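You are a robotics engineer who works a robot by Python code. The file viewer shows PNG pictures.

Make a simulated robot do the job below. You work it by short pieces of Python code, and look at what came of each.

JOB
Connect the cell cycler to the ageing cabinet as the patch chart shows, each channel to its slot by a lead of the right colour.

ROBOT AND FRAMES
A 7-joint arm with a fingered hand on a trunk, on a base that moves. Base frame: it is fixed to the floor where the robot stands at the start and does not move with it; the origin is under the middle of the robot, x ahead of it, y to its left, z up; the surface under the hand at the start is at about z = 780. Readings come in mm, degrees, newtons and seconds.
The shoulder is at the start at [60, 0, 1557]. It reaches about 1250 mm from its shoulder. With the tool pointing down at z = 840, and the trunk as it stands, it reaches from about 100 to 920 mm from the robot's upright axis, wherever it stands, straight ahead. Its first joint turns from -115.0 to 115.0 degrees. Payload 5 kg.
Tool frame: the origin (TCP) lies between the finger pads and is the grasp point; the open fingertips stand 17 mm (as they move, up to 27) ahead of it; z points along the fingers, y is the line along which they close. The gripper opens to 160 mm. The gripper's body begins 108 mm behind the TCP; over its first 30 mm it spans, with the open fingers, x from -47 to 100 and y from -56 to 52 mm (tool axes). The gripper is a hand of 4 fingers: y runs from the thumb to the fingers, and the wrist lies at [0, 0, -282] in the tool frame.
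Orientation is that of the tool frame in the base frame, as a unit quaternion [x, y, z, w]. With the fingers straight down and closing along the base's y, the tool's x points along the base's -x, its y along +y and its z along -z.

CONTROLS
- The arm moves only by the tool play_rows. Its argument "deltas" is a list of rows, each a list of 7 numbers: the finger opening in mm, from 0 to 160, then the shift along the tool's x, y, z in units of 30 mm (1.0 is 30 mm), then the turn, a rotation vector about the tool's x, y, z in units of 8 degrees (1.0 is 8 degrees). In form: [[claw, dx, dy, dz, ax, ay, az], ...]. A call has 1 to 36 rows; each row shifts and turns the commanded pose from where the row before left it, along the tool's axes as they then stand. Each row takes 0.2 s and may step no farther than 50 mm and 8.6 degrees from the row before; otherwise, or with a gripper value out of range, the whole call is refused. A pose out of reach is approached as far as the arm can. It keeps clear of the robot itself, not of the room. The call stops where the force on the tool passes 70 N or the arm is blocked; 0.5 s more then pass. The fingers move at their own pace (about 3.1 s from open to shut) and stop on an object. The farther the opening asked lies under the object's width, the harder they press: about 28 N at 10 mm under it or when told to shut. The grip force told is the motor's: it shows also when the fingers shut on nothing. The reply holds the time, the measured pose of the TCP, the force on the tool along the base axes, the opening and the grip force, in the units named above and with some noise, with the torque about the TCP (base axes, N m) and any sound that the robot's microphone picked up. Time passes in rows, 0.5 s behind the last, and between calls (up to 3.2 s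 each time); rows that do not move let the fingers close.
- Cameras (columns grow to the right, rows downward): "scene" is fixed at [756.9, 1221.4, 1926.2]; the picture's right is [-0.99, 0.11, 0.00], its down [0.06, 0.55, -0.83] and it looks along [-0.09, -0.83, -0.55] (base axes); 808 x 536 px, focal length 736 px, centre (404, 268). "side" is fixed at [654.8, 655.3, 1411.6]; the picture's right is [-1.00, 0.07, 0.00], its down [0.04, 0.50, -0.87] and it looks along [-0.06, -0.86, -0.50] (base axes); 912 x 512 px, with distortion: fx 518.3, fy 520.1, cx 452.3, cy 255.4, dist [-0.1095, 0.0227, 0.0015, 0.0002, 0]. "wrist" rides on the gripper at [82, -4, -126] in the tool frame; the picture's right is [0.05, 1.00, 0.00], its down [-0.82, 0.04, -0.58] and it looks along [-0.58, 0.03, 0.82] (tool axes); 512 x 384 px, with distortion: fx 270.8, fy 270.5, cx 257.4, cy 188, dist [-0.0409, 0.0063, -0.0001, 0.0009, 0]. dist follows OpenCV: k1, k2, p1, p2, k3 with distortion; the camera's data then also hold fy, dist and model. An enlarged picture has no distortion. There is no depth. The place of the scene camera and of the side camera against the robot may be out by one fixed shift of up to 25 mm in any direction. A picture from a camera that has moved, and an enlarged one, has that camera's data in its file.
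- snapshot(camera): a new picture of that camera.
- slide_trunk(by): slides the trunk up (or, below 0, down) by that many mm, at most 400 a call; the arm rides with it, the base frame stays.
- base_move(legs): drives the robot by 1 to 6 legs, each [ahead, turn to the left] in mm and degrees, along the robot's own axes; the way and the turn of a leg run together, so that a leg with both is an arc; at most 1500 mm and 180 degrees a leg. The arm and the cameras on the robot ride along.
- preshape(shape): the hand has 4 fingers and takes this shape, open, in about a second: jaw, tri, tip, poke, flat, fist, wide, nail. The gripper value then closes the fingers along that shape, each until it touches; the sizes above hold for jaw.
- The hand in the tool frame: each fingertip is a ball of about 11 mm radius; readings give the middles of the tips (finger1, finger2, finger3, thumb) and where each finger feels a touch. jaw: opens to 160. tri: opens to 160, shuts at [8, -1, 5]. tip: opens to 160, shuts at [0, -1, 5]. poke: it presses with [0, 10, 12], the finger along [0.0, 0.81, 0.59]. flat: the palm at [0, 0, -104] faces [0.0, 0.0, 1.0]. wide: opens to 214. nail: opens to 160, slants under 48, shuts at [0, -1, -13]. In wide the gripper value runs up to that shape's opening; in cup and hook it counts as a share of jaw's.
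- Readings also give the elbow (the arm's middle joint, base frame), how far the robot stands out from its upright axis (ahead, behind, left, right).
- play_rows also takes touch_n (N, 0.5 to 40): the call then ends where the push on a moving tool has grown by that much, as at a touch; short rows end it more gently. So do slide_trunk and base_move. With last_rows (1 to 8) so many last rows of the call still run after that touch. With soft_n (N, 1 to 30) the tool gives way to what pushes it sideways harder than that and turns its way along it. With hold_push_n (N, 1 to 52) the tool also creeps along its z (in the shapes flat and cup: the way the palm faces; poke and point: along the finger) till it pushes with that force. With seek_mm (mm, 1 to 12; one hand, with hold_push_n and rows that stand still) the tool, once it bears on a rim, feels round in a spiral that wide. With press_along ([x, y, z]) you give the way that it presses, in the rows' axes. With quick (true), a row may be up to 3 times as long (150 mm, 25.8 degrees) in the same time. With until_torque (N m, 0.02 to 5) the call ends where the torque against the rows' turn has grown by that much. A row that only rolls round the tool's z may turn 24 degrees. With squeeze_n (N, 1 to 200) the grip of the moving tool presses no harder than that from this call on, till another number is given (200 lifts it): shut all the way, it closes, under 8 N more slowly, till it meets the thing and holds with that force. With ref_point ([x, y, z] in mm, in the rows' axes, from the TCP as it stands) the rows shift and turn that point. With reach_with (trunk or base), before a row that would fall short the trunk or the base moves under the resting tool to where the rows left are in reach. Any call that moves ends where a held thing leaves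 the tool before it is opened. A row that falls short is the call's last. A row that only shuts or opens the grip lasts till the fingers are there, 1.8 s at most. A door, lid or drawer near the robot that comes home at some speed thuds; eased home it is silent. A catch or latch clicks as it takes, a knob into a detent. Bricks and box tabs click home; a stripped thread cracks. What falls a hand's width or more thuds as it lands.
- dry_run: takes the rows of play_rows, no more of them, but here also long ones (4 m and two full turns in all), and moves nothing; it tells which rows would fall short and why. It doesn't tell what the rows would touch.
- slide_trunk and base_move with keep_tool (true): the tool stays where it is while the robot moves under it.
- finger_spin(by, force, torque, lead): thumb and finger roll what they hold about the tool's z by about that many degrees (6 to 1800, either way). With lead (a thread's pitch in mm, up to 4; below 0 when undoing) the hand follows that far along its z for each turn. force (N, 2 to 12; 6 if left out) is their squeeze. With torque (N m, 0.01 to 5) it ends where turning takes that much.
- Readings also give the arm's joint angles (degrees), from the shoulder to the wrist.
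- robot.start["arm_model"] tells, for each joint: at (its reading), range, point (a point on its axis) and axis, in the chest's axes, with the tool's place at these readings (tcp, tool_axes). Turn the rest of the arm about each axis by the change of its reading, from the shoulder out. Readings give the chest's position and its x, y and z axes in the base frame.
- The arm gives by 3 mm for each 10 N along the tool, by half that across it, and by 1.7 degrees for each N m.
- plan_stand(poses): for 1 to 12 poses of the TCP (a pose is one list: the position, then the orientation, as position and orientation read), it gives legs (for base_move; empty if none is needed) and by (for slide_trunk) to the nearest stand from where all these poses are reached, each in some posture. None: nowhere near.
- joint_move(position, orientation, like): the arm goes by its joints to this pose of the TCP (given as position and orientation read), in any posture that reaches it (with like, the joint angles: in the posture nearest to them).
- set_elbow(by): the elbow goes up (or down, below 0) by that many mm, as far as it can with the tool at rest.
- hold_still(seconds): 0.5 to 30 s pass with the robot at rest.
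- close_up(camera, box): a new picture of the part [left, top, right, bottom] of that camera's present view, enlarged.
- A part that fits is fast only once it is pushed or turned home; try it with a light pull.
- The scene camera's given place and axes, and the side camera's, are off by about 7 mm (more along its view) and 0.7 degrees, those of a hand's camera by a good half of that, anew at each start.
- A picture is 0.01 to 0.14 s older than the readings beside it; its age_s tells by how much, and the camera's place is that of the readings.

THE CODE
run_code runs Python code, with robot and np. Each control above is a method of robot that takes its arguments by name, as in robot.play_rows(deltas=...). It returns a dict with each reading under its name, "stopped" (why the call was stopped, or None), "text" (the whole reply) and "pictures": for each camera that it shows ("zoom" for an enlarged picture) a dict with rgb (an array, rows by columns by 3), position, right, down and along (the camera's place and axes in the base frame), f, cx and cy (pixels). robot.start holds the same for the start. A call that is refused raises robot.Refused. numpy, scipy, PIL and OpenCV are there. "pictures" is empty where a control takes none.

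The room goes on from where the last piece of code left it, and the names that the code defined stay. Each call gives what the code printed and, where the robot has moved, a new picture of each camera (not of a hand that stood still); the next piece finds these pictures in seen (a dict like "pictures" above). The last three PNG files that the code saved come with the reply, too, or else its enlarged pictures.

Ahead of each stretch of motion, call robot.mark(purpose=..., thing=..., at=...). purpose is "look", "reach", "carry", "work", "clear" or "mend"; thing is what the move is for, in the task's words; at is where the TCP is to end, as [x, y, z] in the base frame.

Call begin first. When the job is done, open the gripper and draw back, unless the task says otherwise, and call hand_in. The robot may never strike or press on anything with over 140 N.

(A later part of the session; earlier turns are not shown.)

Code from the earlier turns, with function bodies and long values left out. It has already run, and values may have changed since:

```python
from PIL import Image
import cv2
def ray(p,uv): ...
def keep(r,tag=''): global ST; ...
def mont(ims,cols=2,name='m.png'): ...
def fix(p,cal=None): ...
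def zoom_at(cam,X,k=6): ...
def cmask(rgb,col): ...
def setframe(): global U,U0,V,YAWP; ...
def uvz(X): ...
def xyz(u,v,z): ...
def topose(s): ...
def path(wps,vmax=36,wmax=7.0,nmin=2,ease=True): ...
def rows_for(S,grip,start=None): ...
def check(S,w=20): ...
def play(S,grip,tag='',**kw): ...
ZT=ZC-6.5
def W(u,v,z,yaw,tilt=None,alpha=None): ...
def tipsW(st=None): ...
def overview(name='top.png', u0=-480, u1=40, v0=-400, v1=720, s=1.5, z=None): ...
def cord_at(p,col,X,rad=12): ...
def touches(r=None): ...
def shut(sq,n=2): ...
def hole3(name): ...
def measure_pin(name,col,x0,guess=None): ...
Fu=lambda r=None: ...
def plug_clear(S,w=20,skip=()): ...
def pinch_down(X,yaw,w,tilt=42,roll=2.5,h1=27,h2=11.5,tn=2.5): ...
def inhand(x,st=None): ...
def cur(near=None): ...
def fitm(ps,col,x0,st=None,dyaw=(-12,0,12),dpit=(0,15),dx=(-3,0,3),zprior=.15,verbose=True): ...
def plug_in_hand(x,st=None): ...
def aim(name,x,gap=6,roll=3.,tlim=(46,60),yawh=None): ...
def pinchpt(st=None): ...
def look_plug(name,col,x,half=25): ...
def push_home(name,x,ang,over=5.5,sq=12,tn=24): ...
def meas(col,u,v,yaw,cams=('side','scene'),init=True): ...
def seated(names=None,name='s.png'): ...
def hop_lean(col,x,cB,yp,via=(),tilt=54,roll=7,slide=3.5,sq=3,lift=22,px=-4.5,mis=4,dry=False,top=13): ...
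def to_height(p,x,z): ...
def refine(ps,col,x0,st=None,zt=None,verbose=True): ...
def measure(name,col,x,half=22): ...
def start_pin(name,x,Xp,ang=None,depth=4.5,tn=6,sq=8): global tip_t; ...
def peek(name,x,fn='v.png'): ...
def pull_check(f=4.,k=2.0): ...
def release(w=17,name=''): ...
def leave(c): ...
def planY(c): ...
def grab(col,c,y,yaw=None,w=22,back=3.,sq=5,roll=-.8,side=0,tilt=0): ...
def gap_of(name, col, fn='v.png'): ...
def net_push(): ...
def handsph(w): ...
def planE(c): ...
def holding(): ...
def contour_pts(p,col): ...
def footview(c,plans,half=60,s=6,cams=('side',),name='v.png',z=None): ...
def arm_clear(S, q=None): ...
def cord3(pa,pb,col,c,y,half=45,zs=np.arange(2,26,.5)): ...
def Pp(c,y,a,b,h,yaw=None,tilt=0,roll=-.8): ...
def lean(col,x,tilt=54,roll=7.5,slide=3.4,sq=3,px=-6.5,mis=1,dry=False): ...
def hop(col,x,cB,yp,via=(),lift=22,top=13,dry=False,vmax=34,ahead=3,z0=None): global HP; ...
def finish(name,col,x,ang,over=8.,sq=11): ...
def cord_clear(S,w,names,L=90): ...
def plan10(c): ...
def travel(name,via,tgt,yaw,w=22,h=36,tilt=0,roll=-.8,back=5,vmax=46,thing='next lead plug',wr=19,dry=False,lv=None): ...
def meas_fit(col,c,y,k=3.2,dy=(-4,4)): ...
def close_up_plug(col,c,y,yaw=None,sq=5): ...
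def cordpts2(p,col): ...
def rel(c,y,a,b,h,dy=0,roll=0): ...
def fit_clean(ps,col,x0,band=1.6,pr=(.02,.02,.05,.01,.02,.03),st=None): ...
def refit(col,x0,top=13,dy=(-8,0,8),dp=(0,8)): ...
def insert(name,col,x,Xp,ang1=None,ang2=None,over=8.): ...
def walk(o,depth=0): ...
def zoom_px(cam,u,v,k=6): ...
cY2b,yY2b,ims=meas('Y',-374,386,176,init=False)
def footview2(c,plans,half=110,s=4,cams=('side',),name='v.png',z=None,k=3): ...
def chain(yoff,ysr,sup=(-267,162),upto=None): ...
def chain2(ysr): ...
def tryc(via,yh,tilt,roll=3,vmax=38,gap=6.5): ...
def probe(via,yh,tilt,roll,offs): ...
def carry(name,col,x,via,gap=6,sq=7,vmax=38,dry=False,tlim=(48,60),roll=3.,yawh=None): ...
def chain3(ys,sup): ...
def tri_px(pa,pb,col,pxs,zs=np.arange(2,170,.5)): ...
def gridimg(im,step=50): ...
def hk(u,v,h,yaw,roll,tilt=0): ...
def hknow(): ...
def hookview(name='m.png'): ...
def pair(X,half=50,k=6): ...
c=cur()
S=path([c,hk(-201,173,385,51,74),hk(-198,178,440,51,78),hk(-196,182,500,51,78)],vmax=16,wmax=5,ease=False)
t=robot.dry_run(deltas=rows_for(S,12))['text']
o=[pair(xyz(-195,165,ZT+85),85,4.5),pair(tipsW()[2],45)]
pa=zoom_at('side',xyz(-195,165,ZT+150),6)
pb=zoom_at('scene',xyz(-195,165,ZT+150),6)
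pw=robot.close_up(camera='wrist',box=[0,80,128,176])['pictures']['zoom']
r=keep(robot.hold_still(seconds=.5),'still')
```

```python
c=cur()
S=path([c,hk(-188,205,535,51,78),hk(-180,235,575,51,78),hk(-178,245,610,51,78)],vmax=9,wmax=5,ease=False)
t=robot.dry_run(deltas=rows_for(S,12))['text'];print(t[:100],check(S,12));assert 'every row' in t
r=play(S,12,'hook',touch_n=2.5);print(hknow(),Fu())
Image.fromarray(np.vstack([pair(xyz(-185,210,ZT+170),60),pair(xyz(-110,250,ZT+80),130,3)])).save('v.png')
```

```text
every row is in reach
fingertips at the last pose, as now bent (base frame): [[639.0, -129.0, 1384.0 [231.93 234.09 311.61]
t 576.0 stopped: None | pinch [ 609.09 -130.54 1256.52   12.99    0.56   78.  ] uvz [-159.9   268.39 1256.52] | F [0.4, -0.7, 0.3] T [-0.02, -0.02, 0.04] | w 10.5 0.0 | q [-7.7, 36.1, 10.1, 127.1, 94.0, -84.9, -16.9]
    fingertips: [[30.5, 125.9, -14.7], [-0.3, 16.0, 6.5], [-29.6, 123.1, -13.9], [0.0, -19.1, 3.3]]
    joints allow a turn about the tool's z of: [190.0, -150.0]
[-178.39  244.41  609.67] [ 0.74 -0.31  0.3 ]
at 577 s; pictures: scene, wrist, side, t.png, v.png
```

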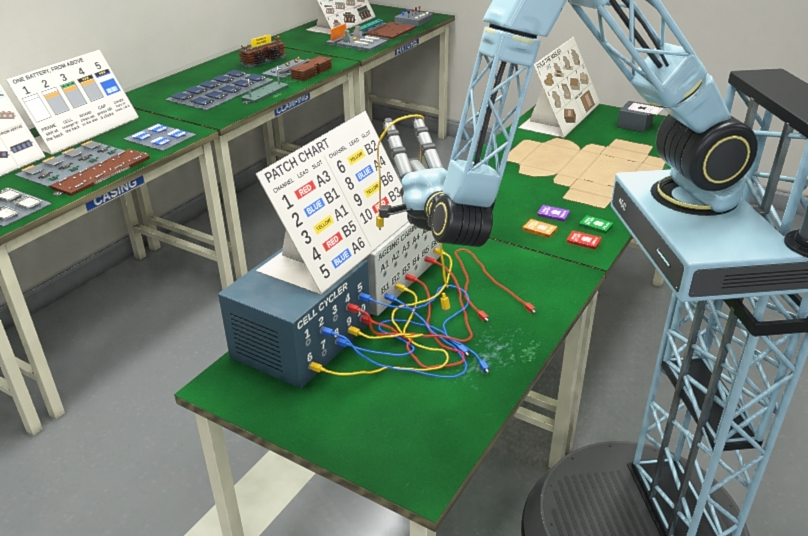

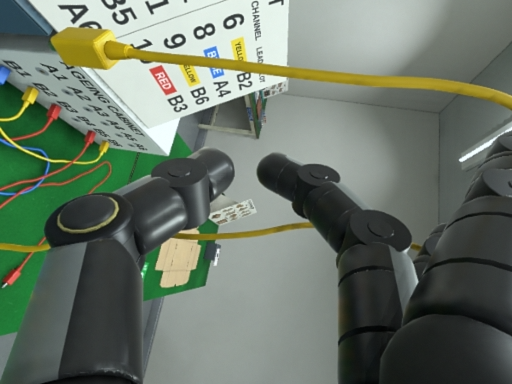

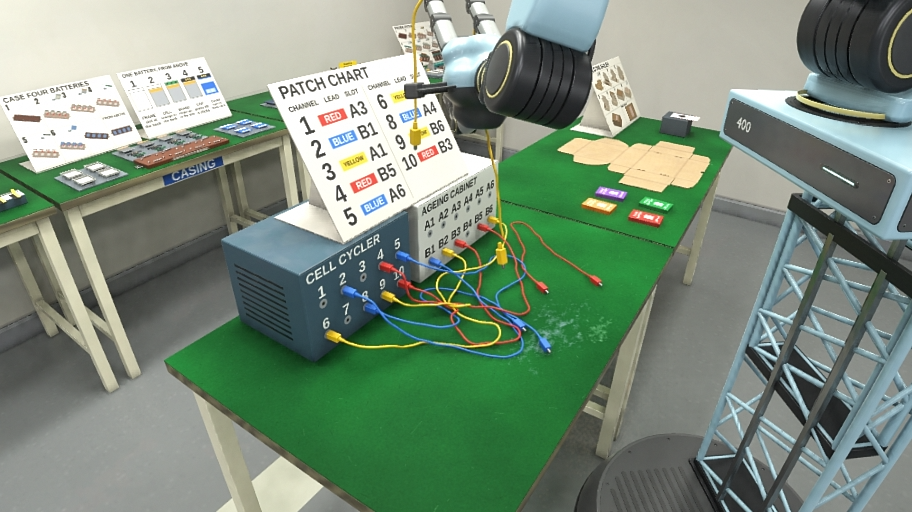

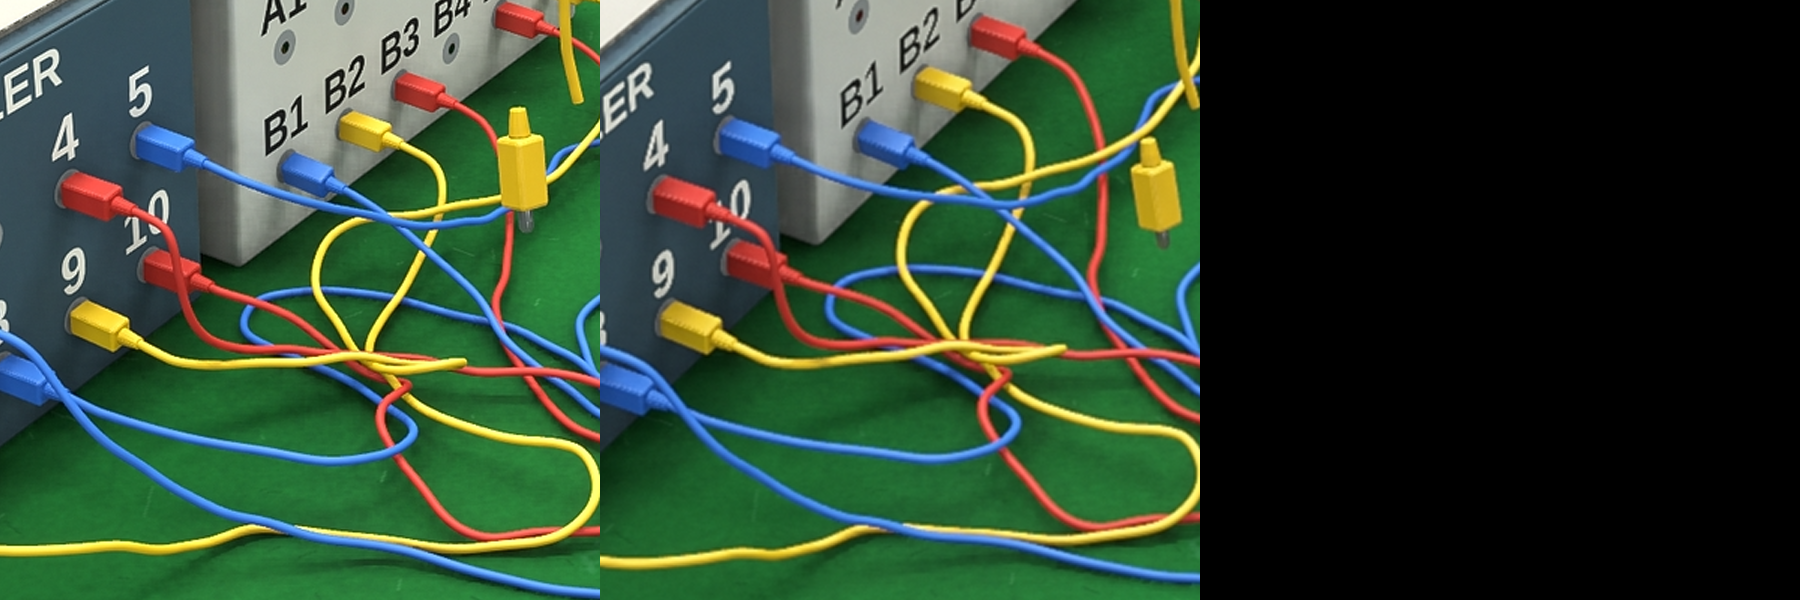

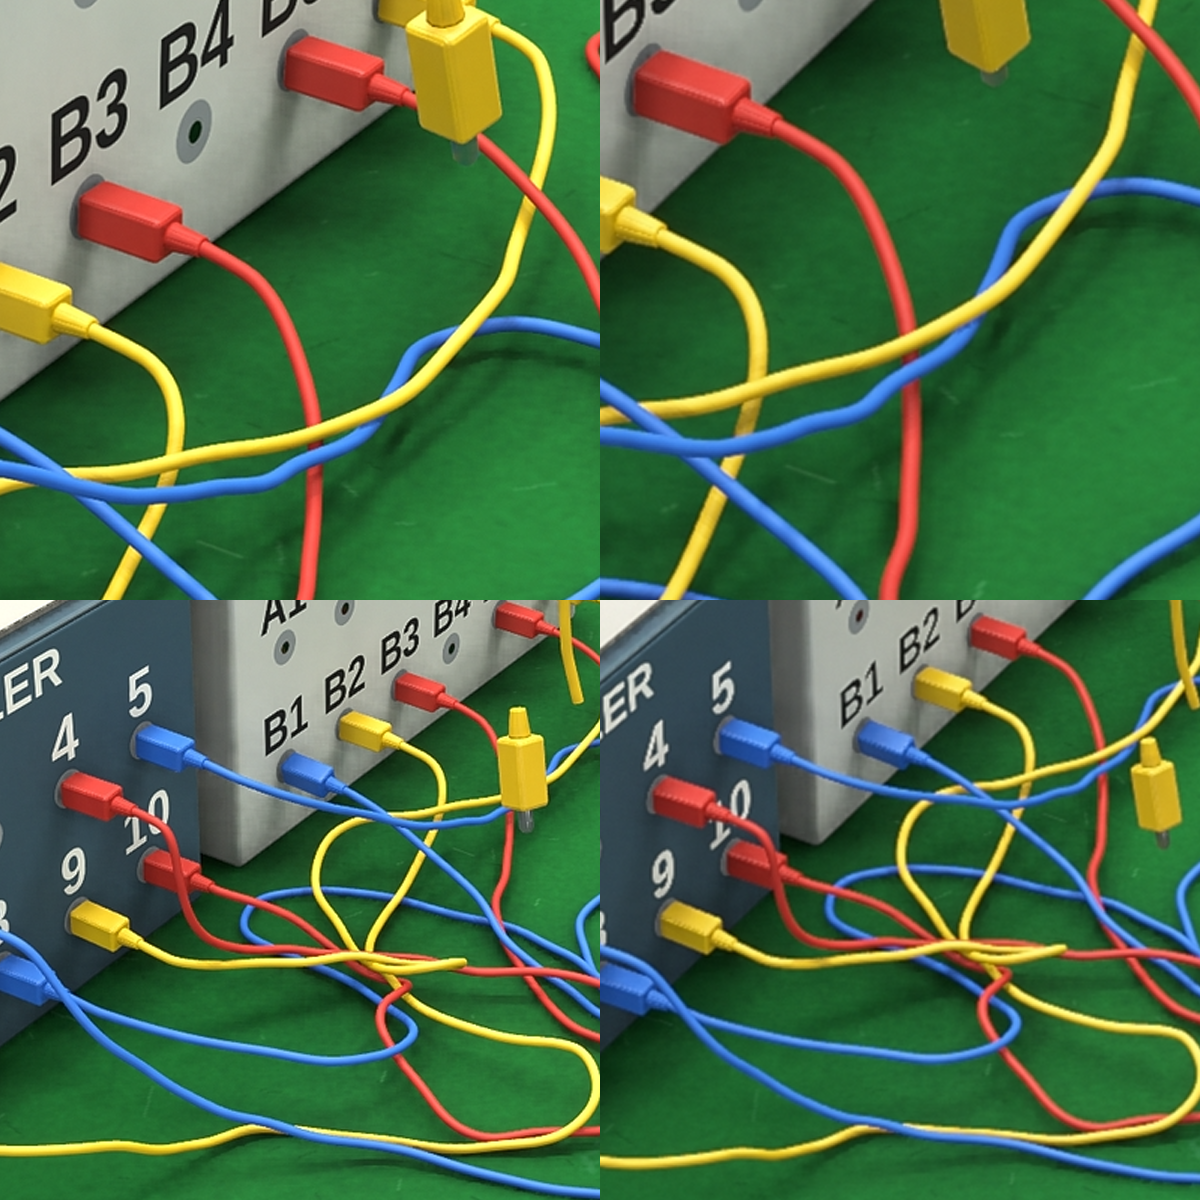

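```python
seated(name='s.png');overview()
for i in range(6):
    p=robot.snapshot(camera='scene')['pictures']['scene'];m=cmask(p['rgb'],'Y')>0
    sub=p['rgb'][170:330,340:480];
    if i==0: ims=[]
    ims.append(cv2.resize(sub,None,fx=2,fy=2,interpolation=cv2.INTER_CUBIC))
mont(ims,6,'m.png')
```

```text
fit6 [-12.96   4.71 822.48] above flat 35.4 yaw,pitch,roll [ 0.48  1.46 -0.58] [234, 257] 0.081
    B3 centre - hole [-13.    0.3   0.1]
fit6 [-13.1  219.19 822.63] above flat 35.5 yaw,pitch,roll [2.49 0.8  2.67] [289, 244] 0.08
    10 centre - hole [-13.1  -0.7   0.1]
fit6 [-12.81  56.66 822.39] above flat 35.3 yaw,pitch,roll [0.45 1.44 3.3 ] [289, 257] 0.049
    B2 centre - hole [-12.8   0.2   0. ]
fit6 [-13.94 426.71 822.54] above flat 35.5 yaw,pitch,roll [5.06 1.13 0.06] [368, 301] 0.083
    6 centre - hole [-13.9  -1.4   0.1]
fit6 [ -12.84 -151.72  822.01] above flat 34.9 yaw,pitch,roll [-1.46  1.11  2.67] [223, 207] 0.073
    B6 centre - hole [-12.9   0.1  -0.4]
fit6 [-13.39 272.07 822.31] above flat 35.2 yaw,pitch,roll [ 1.13  2.78 -2.48] [338, 284] 0.071
    9 centre - hole [-13.4   0.2  -0.2]
fit6 [-13.42 323.02 822.52] above flat 35.4 yaw,pitch,roll [3.39 0.57 2.4 ] [291, 213] 0.118
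    8 centre - hole [-13.4  -1.    0. ]
fit6 [-13.01 108.05 821.26] above flat 34.2 yaw,pitch,roll [ -2.53   1.14 -19.9 ] [305, 266] 0.095
    B1 centre - hole [-13.   -0.5  -1.1]
fit6 [-13.06 -99.37 822.58] above flat 35.5 yaw,pitch,roll [1.08 1.97 0.78] [266, 249] 0.059
    B5 centre - hole [-13.1   0.4   0.2]
fit6 [-12.89 271.06 890.46] above flat 103.4 yaw,pitch,roll [ 3.65  1.25 -0.75] [342, 290] 0.102
    4 centre - hole [-12.9  -0.9  -0. ]
fit6 [-13.68 374.85 890.6 ] above flat 103.5 yaw,pitch,roll [  4.39   1.02 -11.94] [372, 305] 0.134
    2 centre - hole [-13.7  -1.2   0.1]
fit6 [-13.04 219.66 890.42] above flat 103.3 yaw,pitch,roll [1.26 1.61 0.37] [328, 285] 0.126
    5 centre - hole [-13.   -0.2  -0. ]
at 605 s; pictures: s.png, top.png, m.png
```

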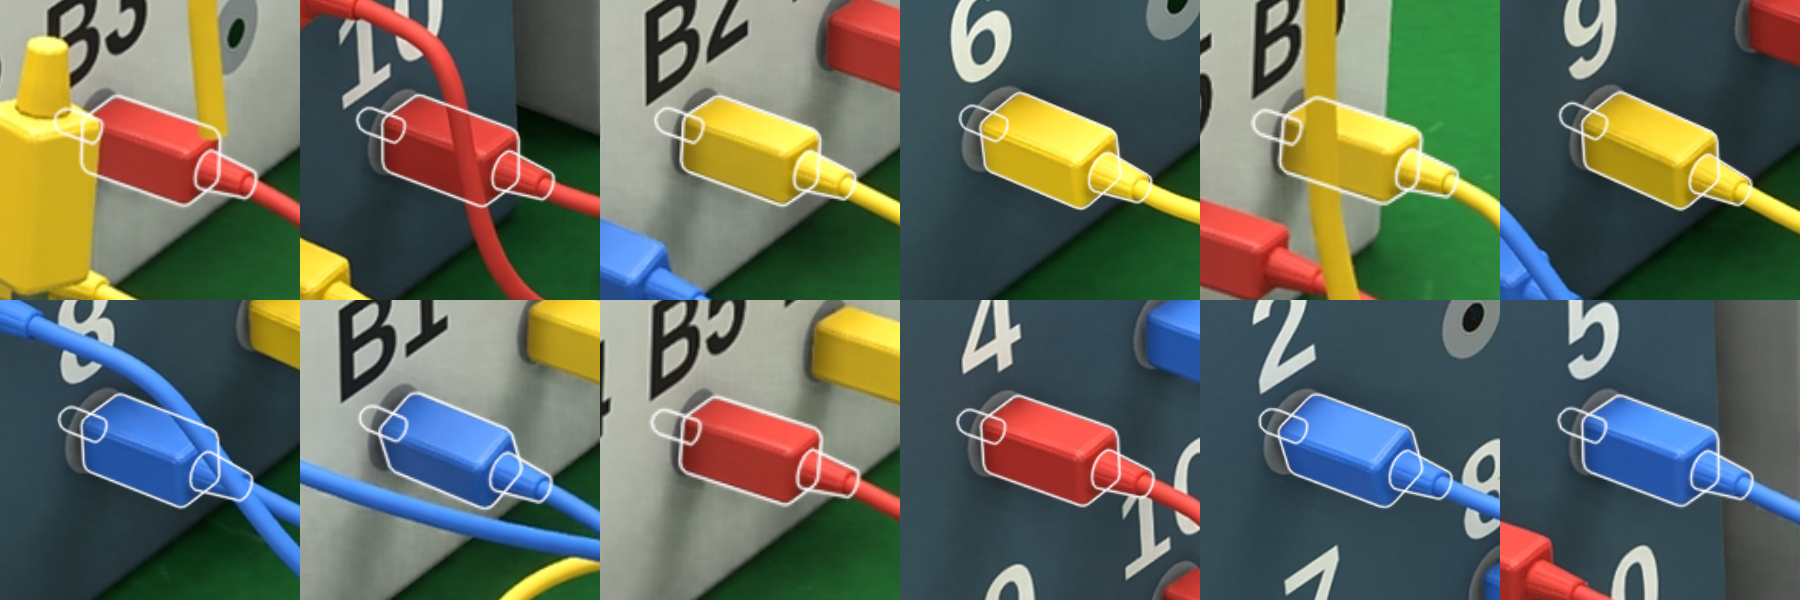

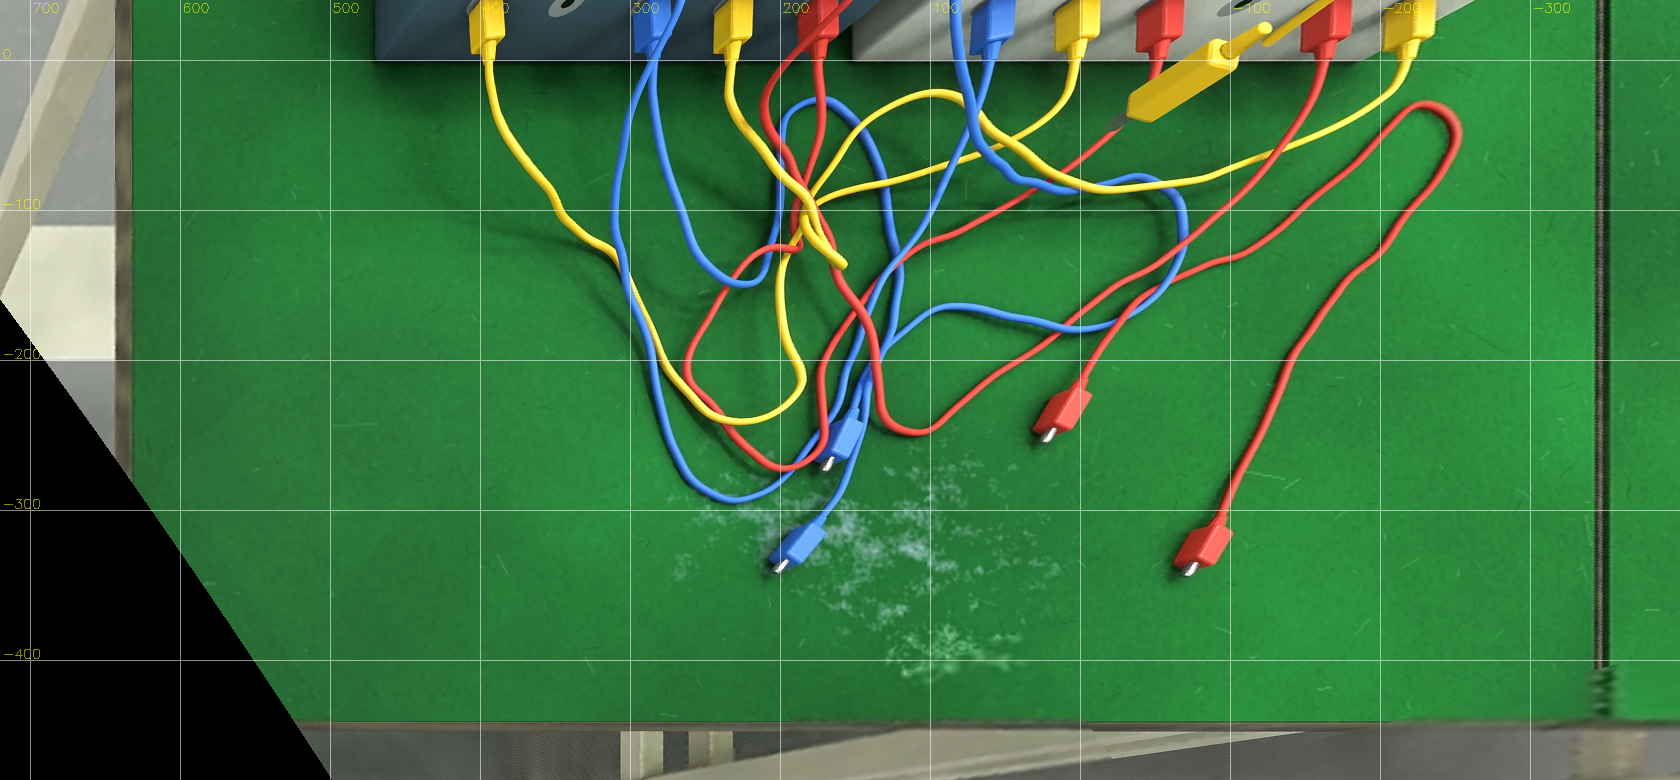

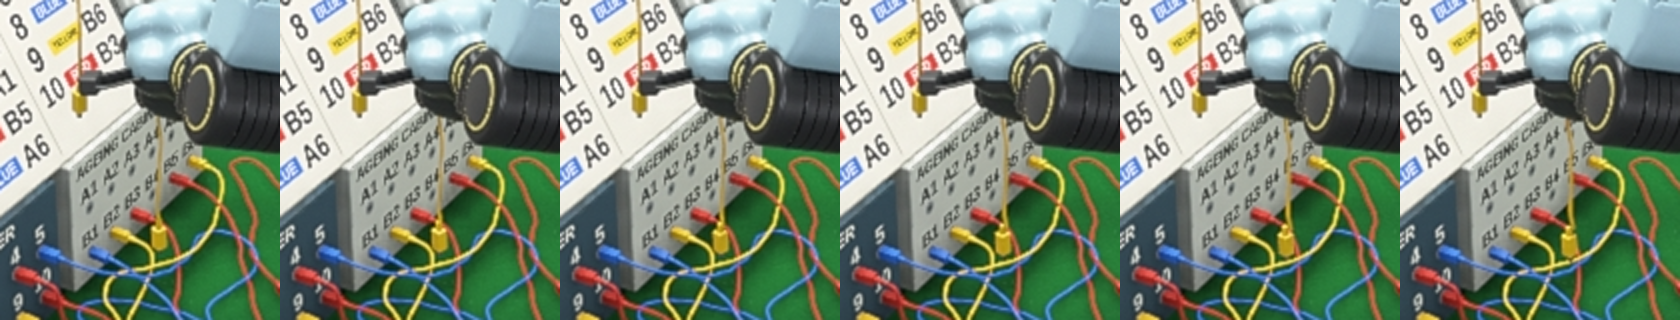

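```python
def blob_c(cam,box):
    p=dict(robot.snapshot(camera=cam)['pictures'][cam],cam=cam);m=(cmask(p['rgb'],'Y')>0).astype(np.uint8);D=cv2.distanceTransform(m,cv2.DIST_L2,5)
    s=D[box[1]:box[3],box[0]:box[2]];yy,xx_=np.where(s>=s.max()*.8);return fix(p),np.array([xx_.mean()+box[0],yy.mean()+box[1]])
def tri2(a,b):
    A_=np.zeros((3,3));b_=np.zeros(3)
    for q,uv in (a,b):
        d=ray(q,uv)[0];M_=np.eye(3)-np.outer(d,d);A_+=M_;b_+=M_@q['position']
    return np.linalg.solve(A_,b_)
print(hknow())
for i in range(2):
    print('Yb',(uvz(tri2(blob_c('side',[455,232,520,275]),blob_c('scene',[405,280,450,305])))-[0,0,ZT]).round())
    print('Ya',(uvz(tri2(blob_c('side',[405,120,425,150]),blob_c('scene',[372,212,388,232])))-[0,0,ZT]).round())
cB2b,yB2b,i3=meas('B',-325,187,138,init=False)
c=cur()
wp=[c,hk(-250,275,600,45,78),hk(-330,310,520,35,78),hk(-335,315,460,35,78),hk(-370,450,290,35,62),hk(-380,540,150,35,0),hk(-380,560,110,35,-35)]
S=path(wp,vmax=120,wmax=24,ease=False);print(len(S),check(S,12),robot.dry_run(deltas=rows_for(S,12))['text'][:200])
for ys in (-76,-60,-42):
    sup=(-340,295) if ys==-76 else (-325,187)
    w2=[S[-1],W(-300,500,900,YAWP-30,0,0),W(-294,497,793,YAWP-76,0,0),W(-315,400,830,YAWP+(ys-76)/2,0,0),W(*sup,806,YAWP+ys,0,0),W(*sup,803,YAWP+ys,54,7.5),W(-200,320,900,YAWP-20,50,9),W(-20,324,893,YAWP-5,46,10)]
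    S2=np.vstack([S,path(w2[:3],vmax=140,wmax=24,ease=False),path(w2[2:5],vmax=140,wmax=24,ease=False),path(w2[4:6],vmax=140,wmax=14,ease=False),path(w2[5:],vmax=140,wmax=18,ease=False)])
    print(ys,len(S),len(S2),robot.dry_run(deltas=rows_for(S2,12))['text'].split('\n')[0][:220])
```

```text
[-178.39  244.41  609.67]
Yb [-177.  227.  199.]
Ya [-135.  325.  409.]
Yb [-189.  247.  207.]
Ya [-135.  325.  409.]
plug [430.99 -91.2  787.08] 102.9 res 0.08 uvz [-324.98  190.84  787.08]
   rel yaw 140.5
9 [318.77 330.08  95.96] every row is in reach
fingertips at the last pose, as now bent (base frame): [[673.0, 241.0, 889.0], [648.0, 344.0, 933.0], [613.0, 247.0, 888.0], [649.0, 371.0, 956.0]]
-76 9 26 every row is in reach
-60 9 26 every row is in reach
-42 9 25 every row is in reach
at 610 s; pictures: scene, wrist, side, 1960_zoom.png, 1961_zoom.png
```

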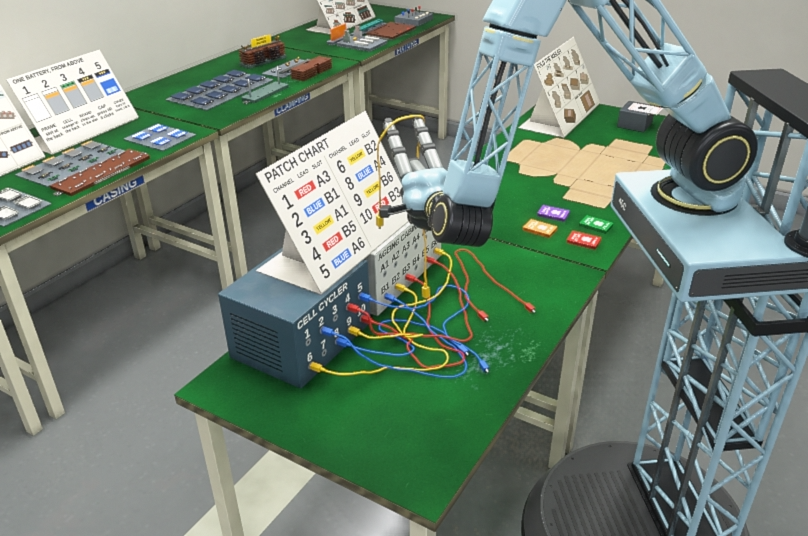

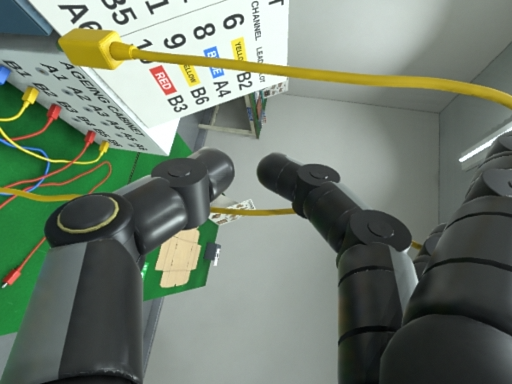

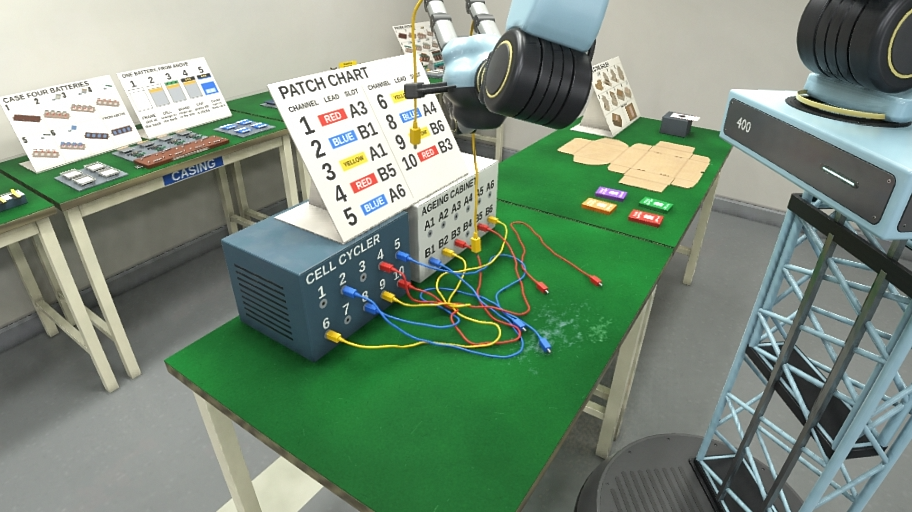

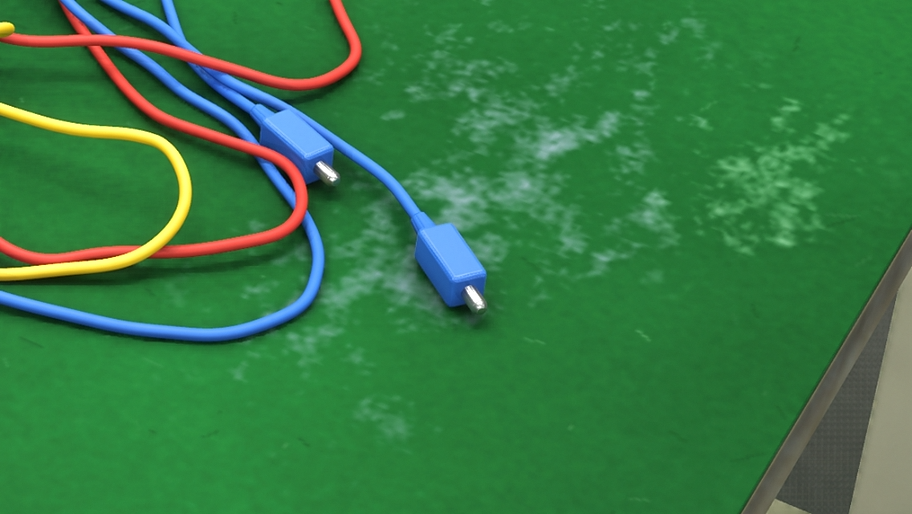

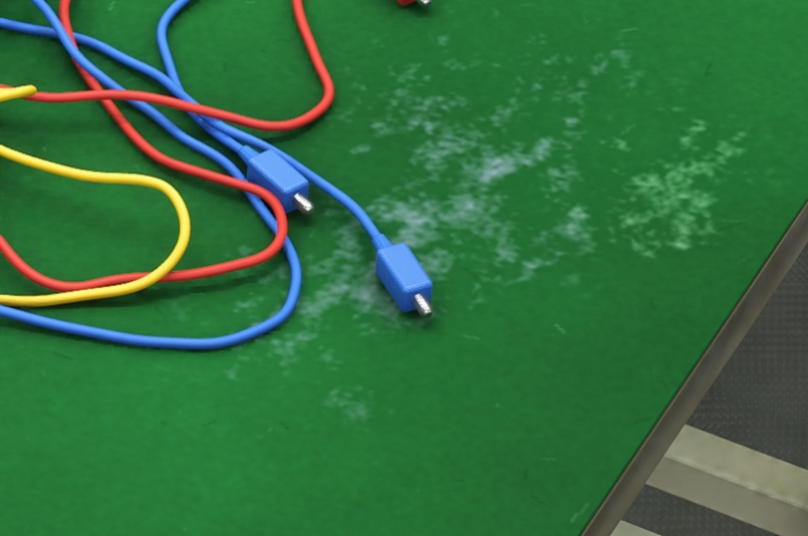

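```python
c=cur()
S=path([c,hk(-255,268,590,34,78),hk(-332,283,520,14,78),hk(-345,287,450,10,78),hk(-349,305,408,10,78),hk(-364,380,325,10,74),hk(-376,436,262,10,66)],vmax=15,wmax=5)
t=robot.dry_run(deltas=rows_for(S,12))['text'];print(len(S),t[:60],check(S,12));assert 'every row' in t
robot.mark(purpose='mend',thing='yellow lead: lay it on the free part of the mat',at=topose(S[-1])[0].tolist())
r=play(S,12,'lay');print(hknow(),Fu())
mont([zoom_at('side',xyz(-340,400,ZT+90),2)['rgb'],zoom_at('scene',xyz(-340,400,ZT+90),3)['rgb']],2,'m.png')
```

```text
Traceback (most recent call last):
  File "code263", line 3, in <module>
    t=robot.dry_run(deltas=rows_for(S,12))['text'];print(len(S),t[:60],check(S,12));assert 'every row' in t
      ~~~~~~~~~~~~~^^^^^^^^^^^^^^^^^^^^^^^
Refused: the rows must be a list of 1 to 36 entries
at 610 s; pictures: none, as the robot has not moved
```

```python
c=cur()
S=path([c,hk(-255,268,590,34,78),hk(-332,283,520,14,78),hk(-345,287,450,10,78),hk(-349,305,408,10,78),hk(-364,380,325,10,74),hk(-376,436,262,10,66)],vmax=18,wmax=5)
t=robot.dry_run(deltas=rows_for(S,12))['text'];print(len(S),t[:60],check(S,12));assert 'every row' in t
robot.mark(purpose='mend',thing='yellow lead: lay it on the free part of the mat',at=topose(S[-1])[0].tolist())
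r=play(S,12,'lay');print(hknow(),Fu())
mont([zoom_at('side',xyz(-340,400,ZT+90),2)['rgb'],zoom_at('scene',xyz(-340,400,ZT+90),3)['rgb']],2,'m.png')
```

```text
31 every row is in reach
fingertips at the last pose, as now be [255.16 281.28  85.62]
t 619.4 stopped: None | pinch [579.88 146.1  912.69 -27.31  -0.47  66.08] uvz [-351.9   469.68  912.69] | F [-0.4, -1.0, -1.0] T [0.0, 0.0, -0.04] | w 10.5 0.1 | q [-19.7, 80.1, 17.0, 74.6, 137.5, -96.2, -4.6]
    fingertips: [[30.5, 125.9, -14.7], [-0.3, 16.0, 6.5], [-29.6, 123.1, -13.9], [0.0, -19.1, 3.3]]
    joints allow a turn about the tool's z of: [190.0, -180.0]
[-376.18  436.78  262.99] [ 0.29 -1.04 -1.  ]
at 620 s; pictures: scene, wrist, side, m.png
```

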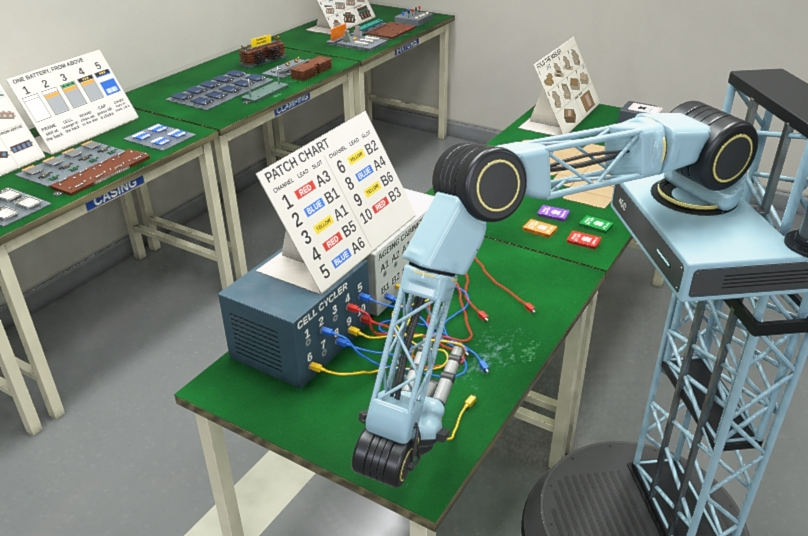

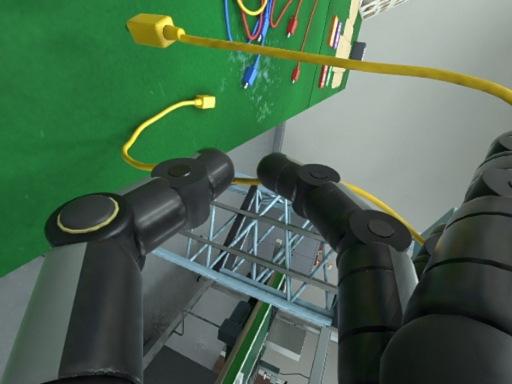

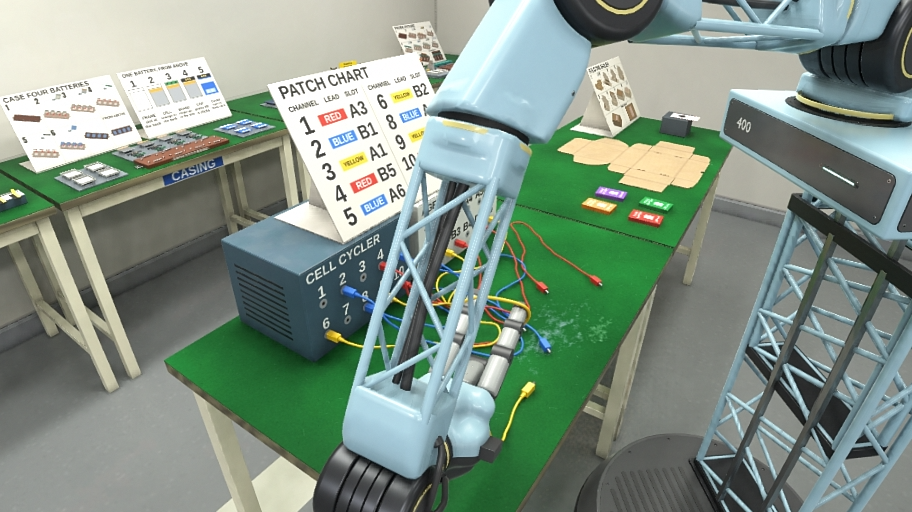

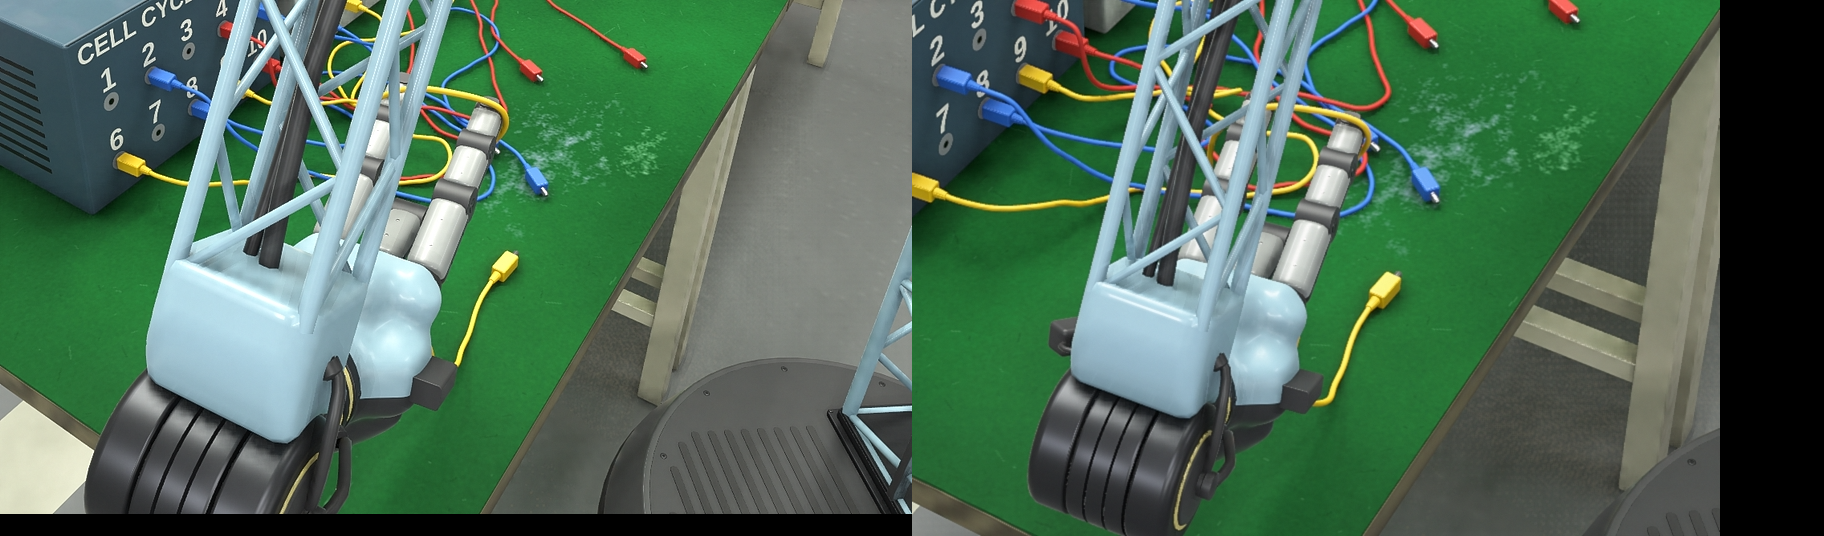

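```python
c=cur()
S=path([c,hk(-378,462,222,10,58),hk(-380,512,165,10,44),hk(-380,552,120,10,14),hk(-378,572,92,10,-22)],vmax=16,wmax=7)
t=robot.dry_run(deltas=rows_for(S,12))['text'];print(len(S),t[:60],check(S,12));assert 'every row' in t
r=play(S,12,'lay');print(hknow(),Fu())
mont([zoom_at('side',xyz(-340,480,ZT+40),2.4)['rgb'],zoom_at('scene',xyz(-340,480,ZT+40),3.5)['rgb']],2,'m.png')
```

```text
22 every row is in reach
fingertips at the last pose, as now be [300.85 333.75  29.01]
t 626.7 stopped: None | pinch [710.1  346.42 896.28 -27.72  -0.07 -21.95] uvz [-371.03  707.85  896.28] | F [-0.5, 0.2, -0.8] T [-0.04, -0.02, 0.0] | w 10.6 0.1 | q [-3.2, 63.1, 25.5, 100.7, 122.1, -6.9, 7.0]
    fingertips: [[30.5, 125.9, -14.7], [-0.3, 16.0, 6.5], [-29.6, 123.1, -13.9], [0.0, -19.1, 3.3]]
    joints allow a turn about the tool's z of: [200.0, -190.0]
[-377.91  572.97   91.98] [-0.52 -0.15 -0.8 ]
at 627 s; pictures: scene, wrist, side, m.png
```

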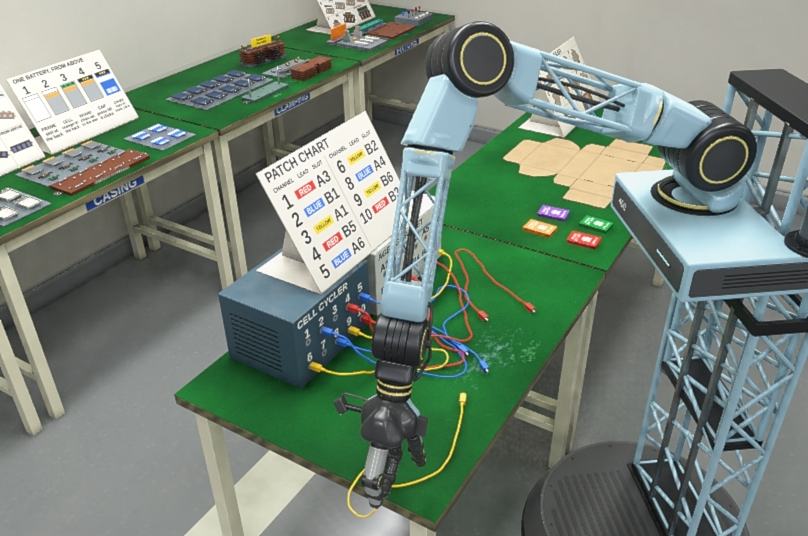

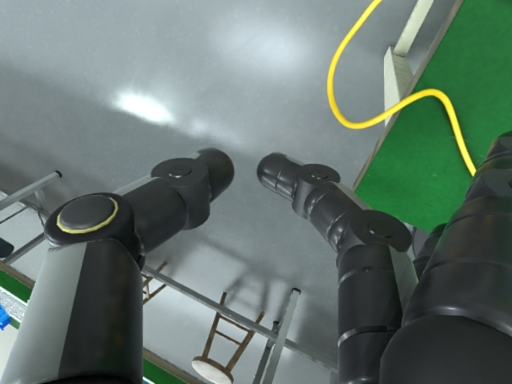

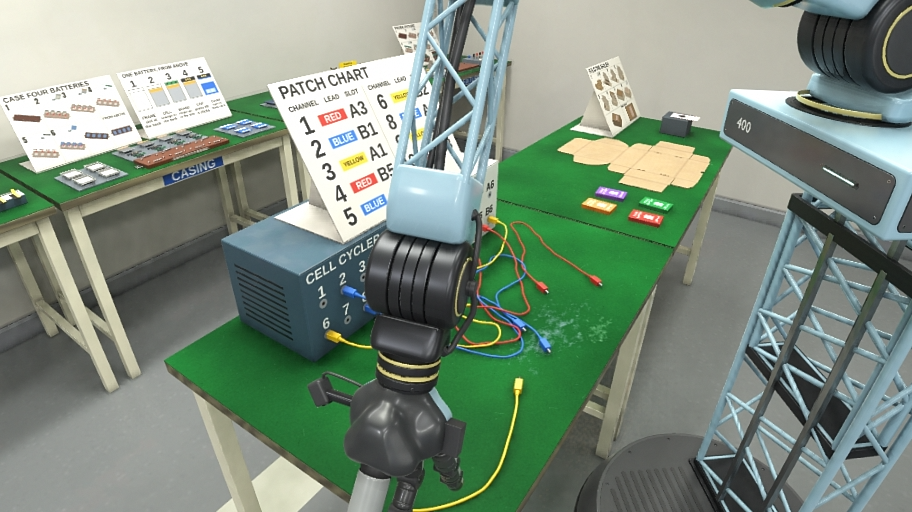

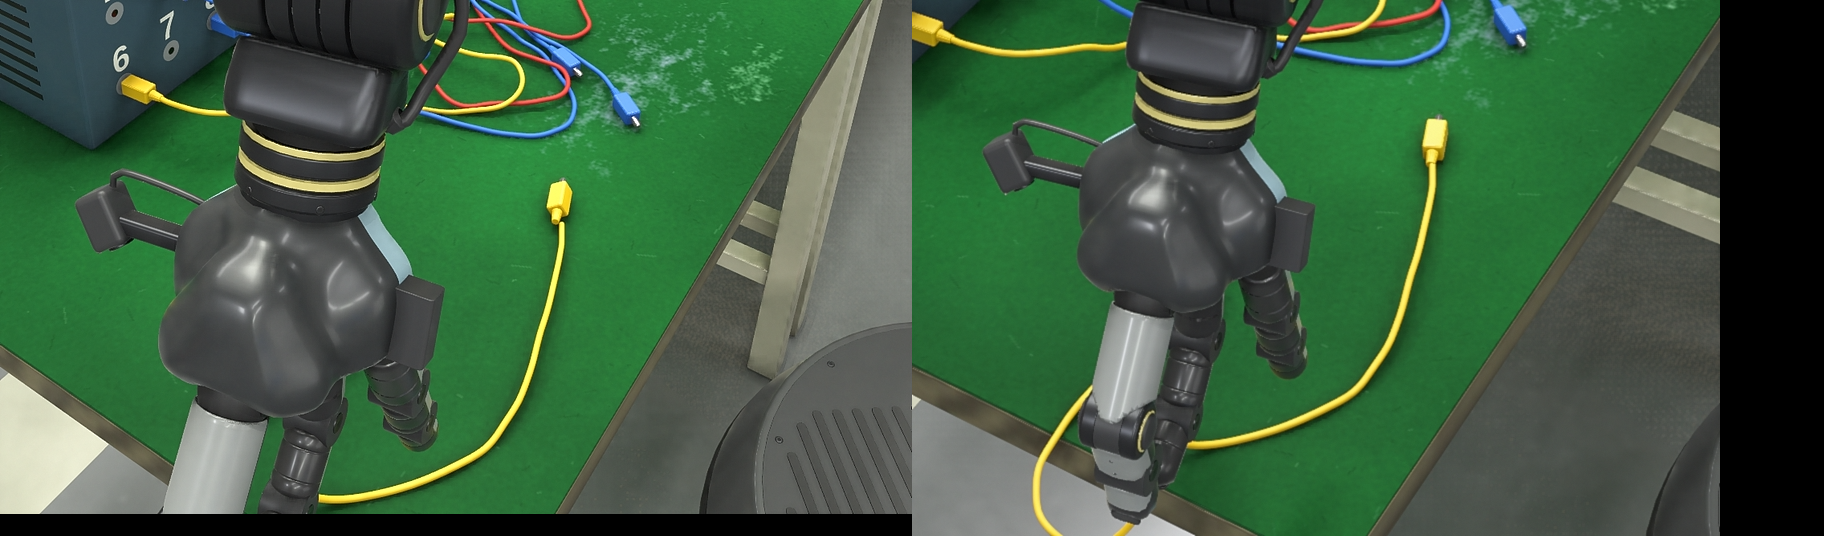

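```python
c=cur()
e=W(-285,560,ZT+110,YAWP-65,0,-.8)
S=path([c,W(-335,640,ZT+135,YAWP-22,0,-8),e],vmax=40,wmax=7.8)
t=robot.dry_run(deltas=rows_for(S,22))['text'];print(len(S),t[:60],check(S,22));assert 'every row' in t
robot.mark(purpose='mend',thing='yellow lead plug for channel 3',at=topose(e)[0].tolist())
r=play(S,22,'reach');overview()
```

```text
13 every row is in reach
fingertips at the last pose, as now be [238.52 274.57  81.37]
t 630.5 stopped: None | pinch [ 686.35  176.59  890.2  -102.5     0.02   -0.57] uvz [-286.17  558.82  890.2 ] | F [-0.3, 0.7, -0.2] T [0.0, 0.0, 0.01] | w 20.3 0.1 | q [-2.7, 59.5, 17.1, 101.6, 141.5, -24.2, 59.9]
    fingertips: [[30.5, 125.9, -14.7], [0.4, 20.8, 6.9], [-29.6, 123.1, -13.9], [-0.7, -24.2, 4.1]]
    joints allow a turn about the tool's z of: [130.0, -250.0]
at 630 s; pictures: scene, wrist, side, top.png
```

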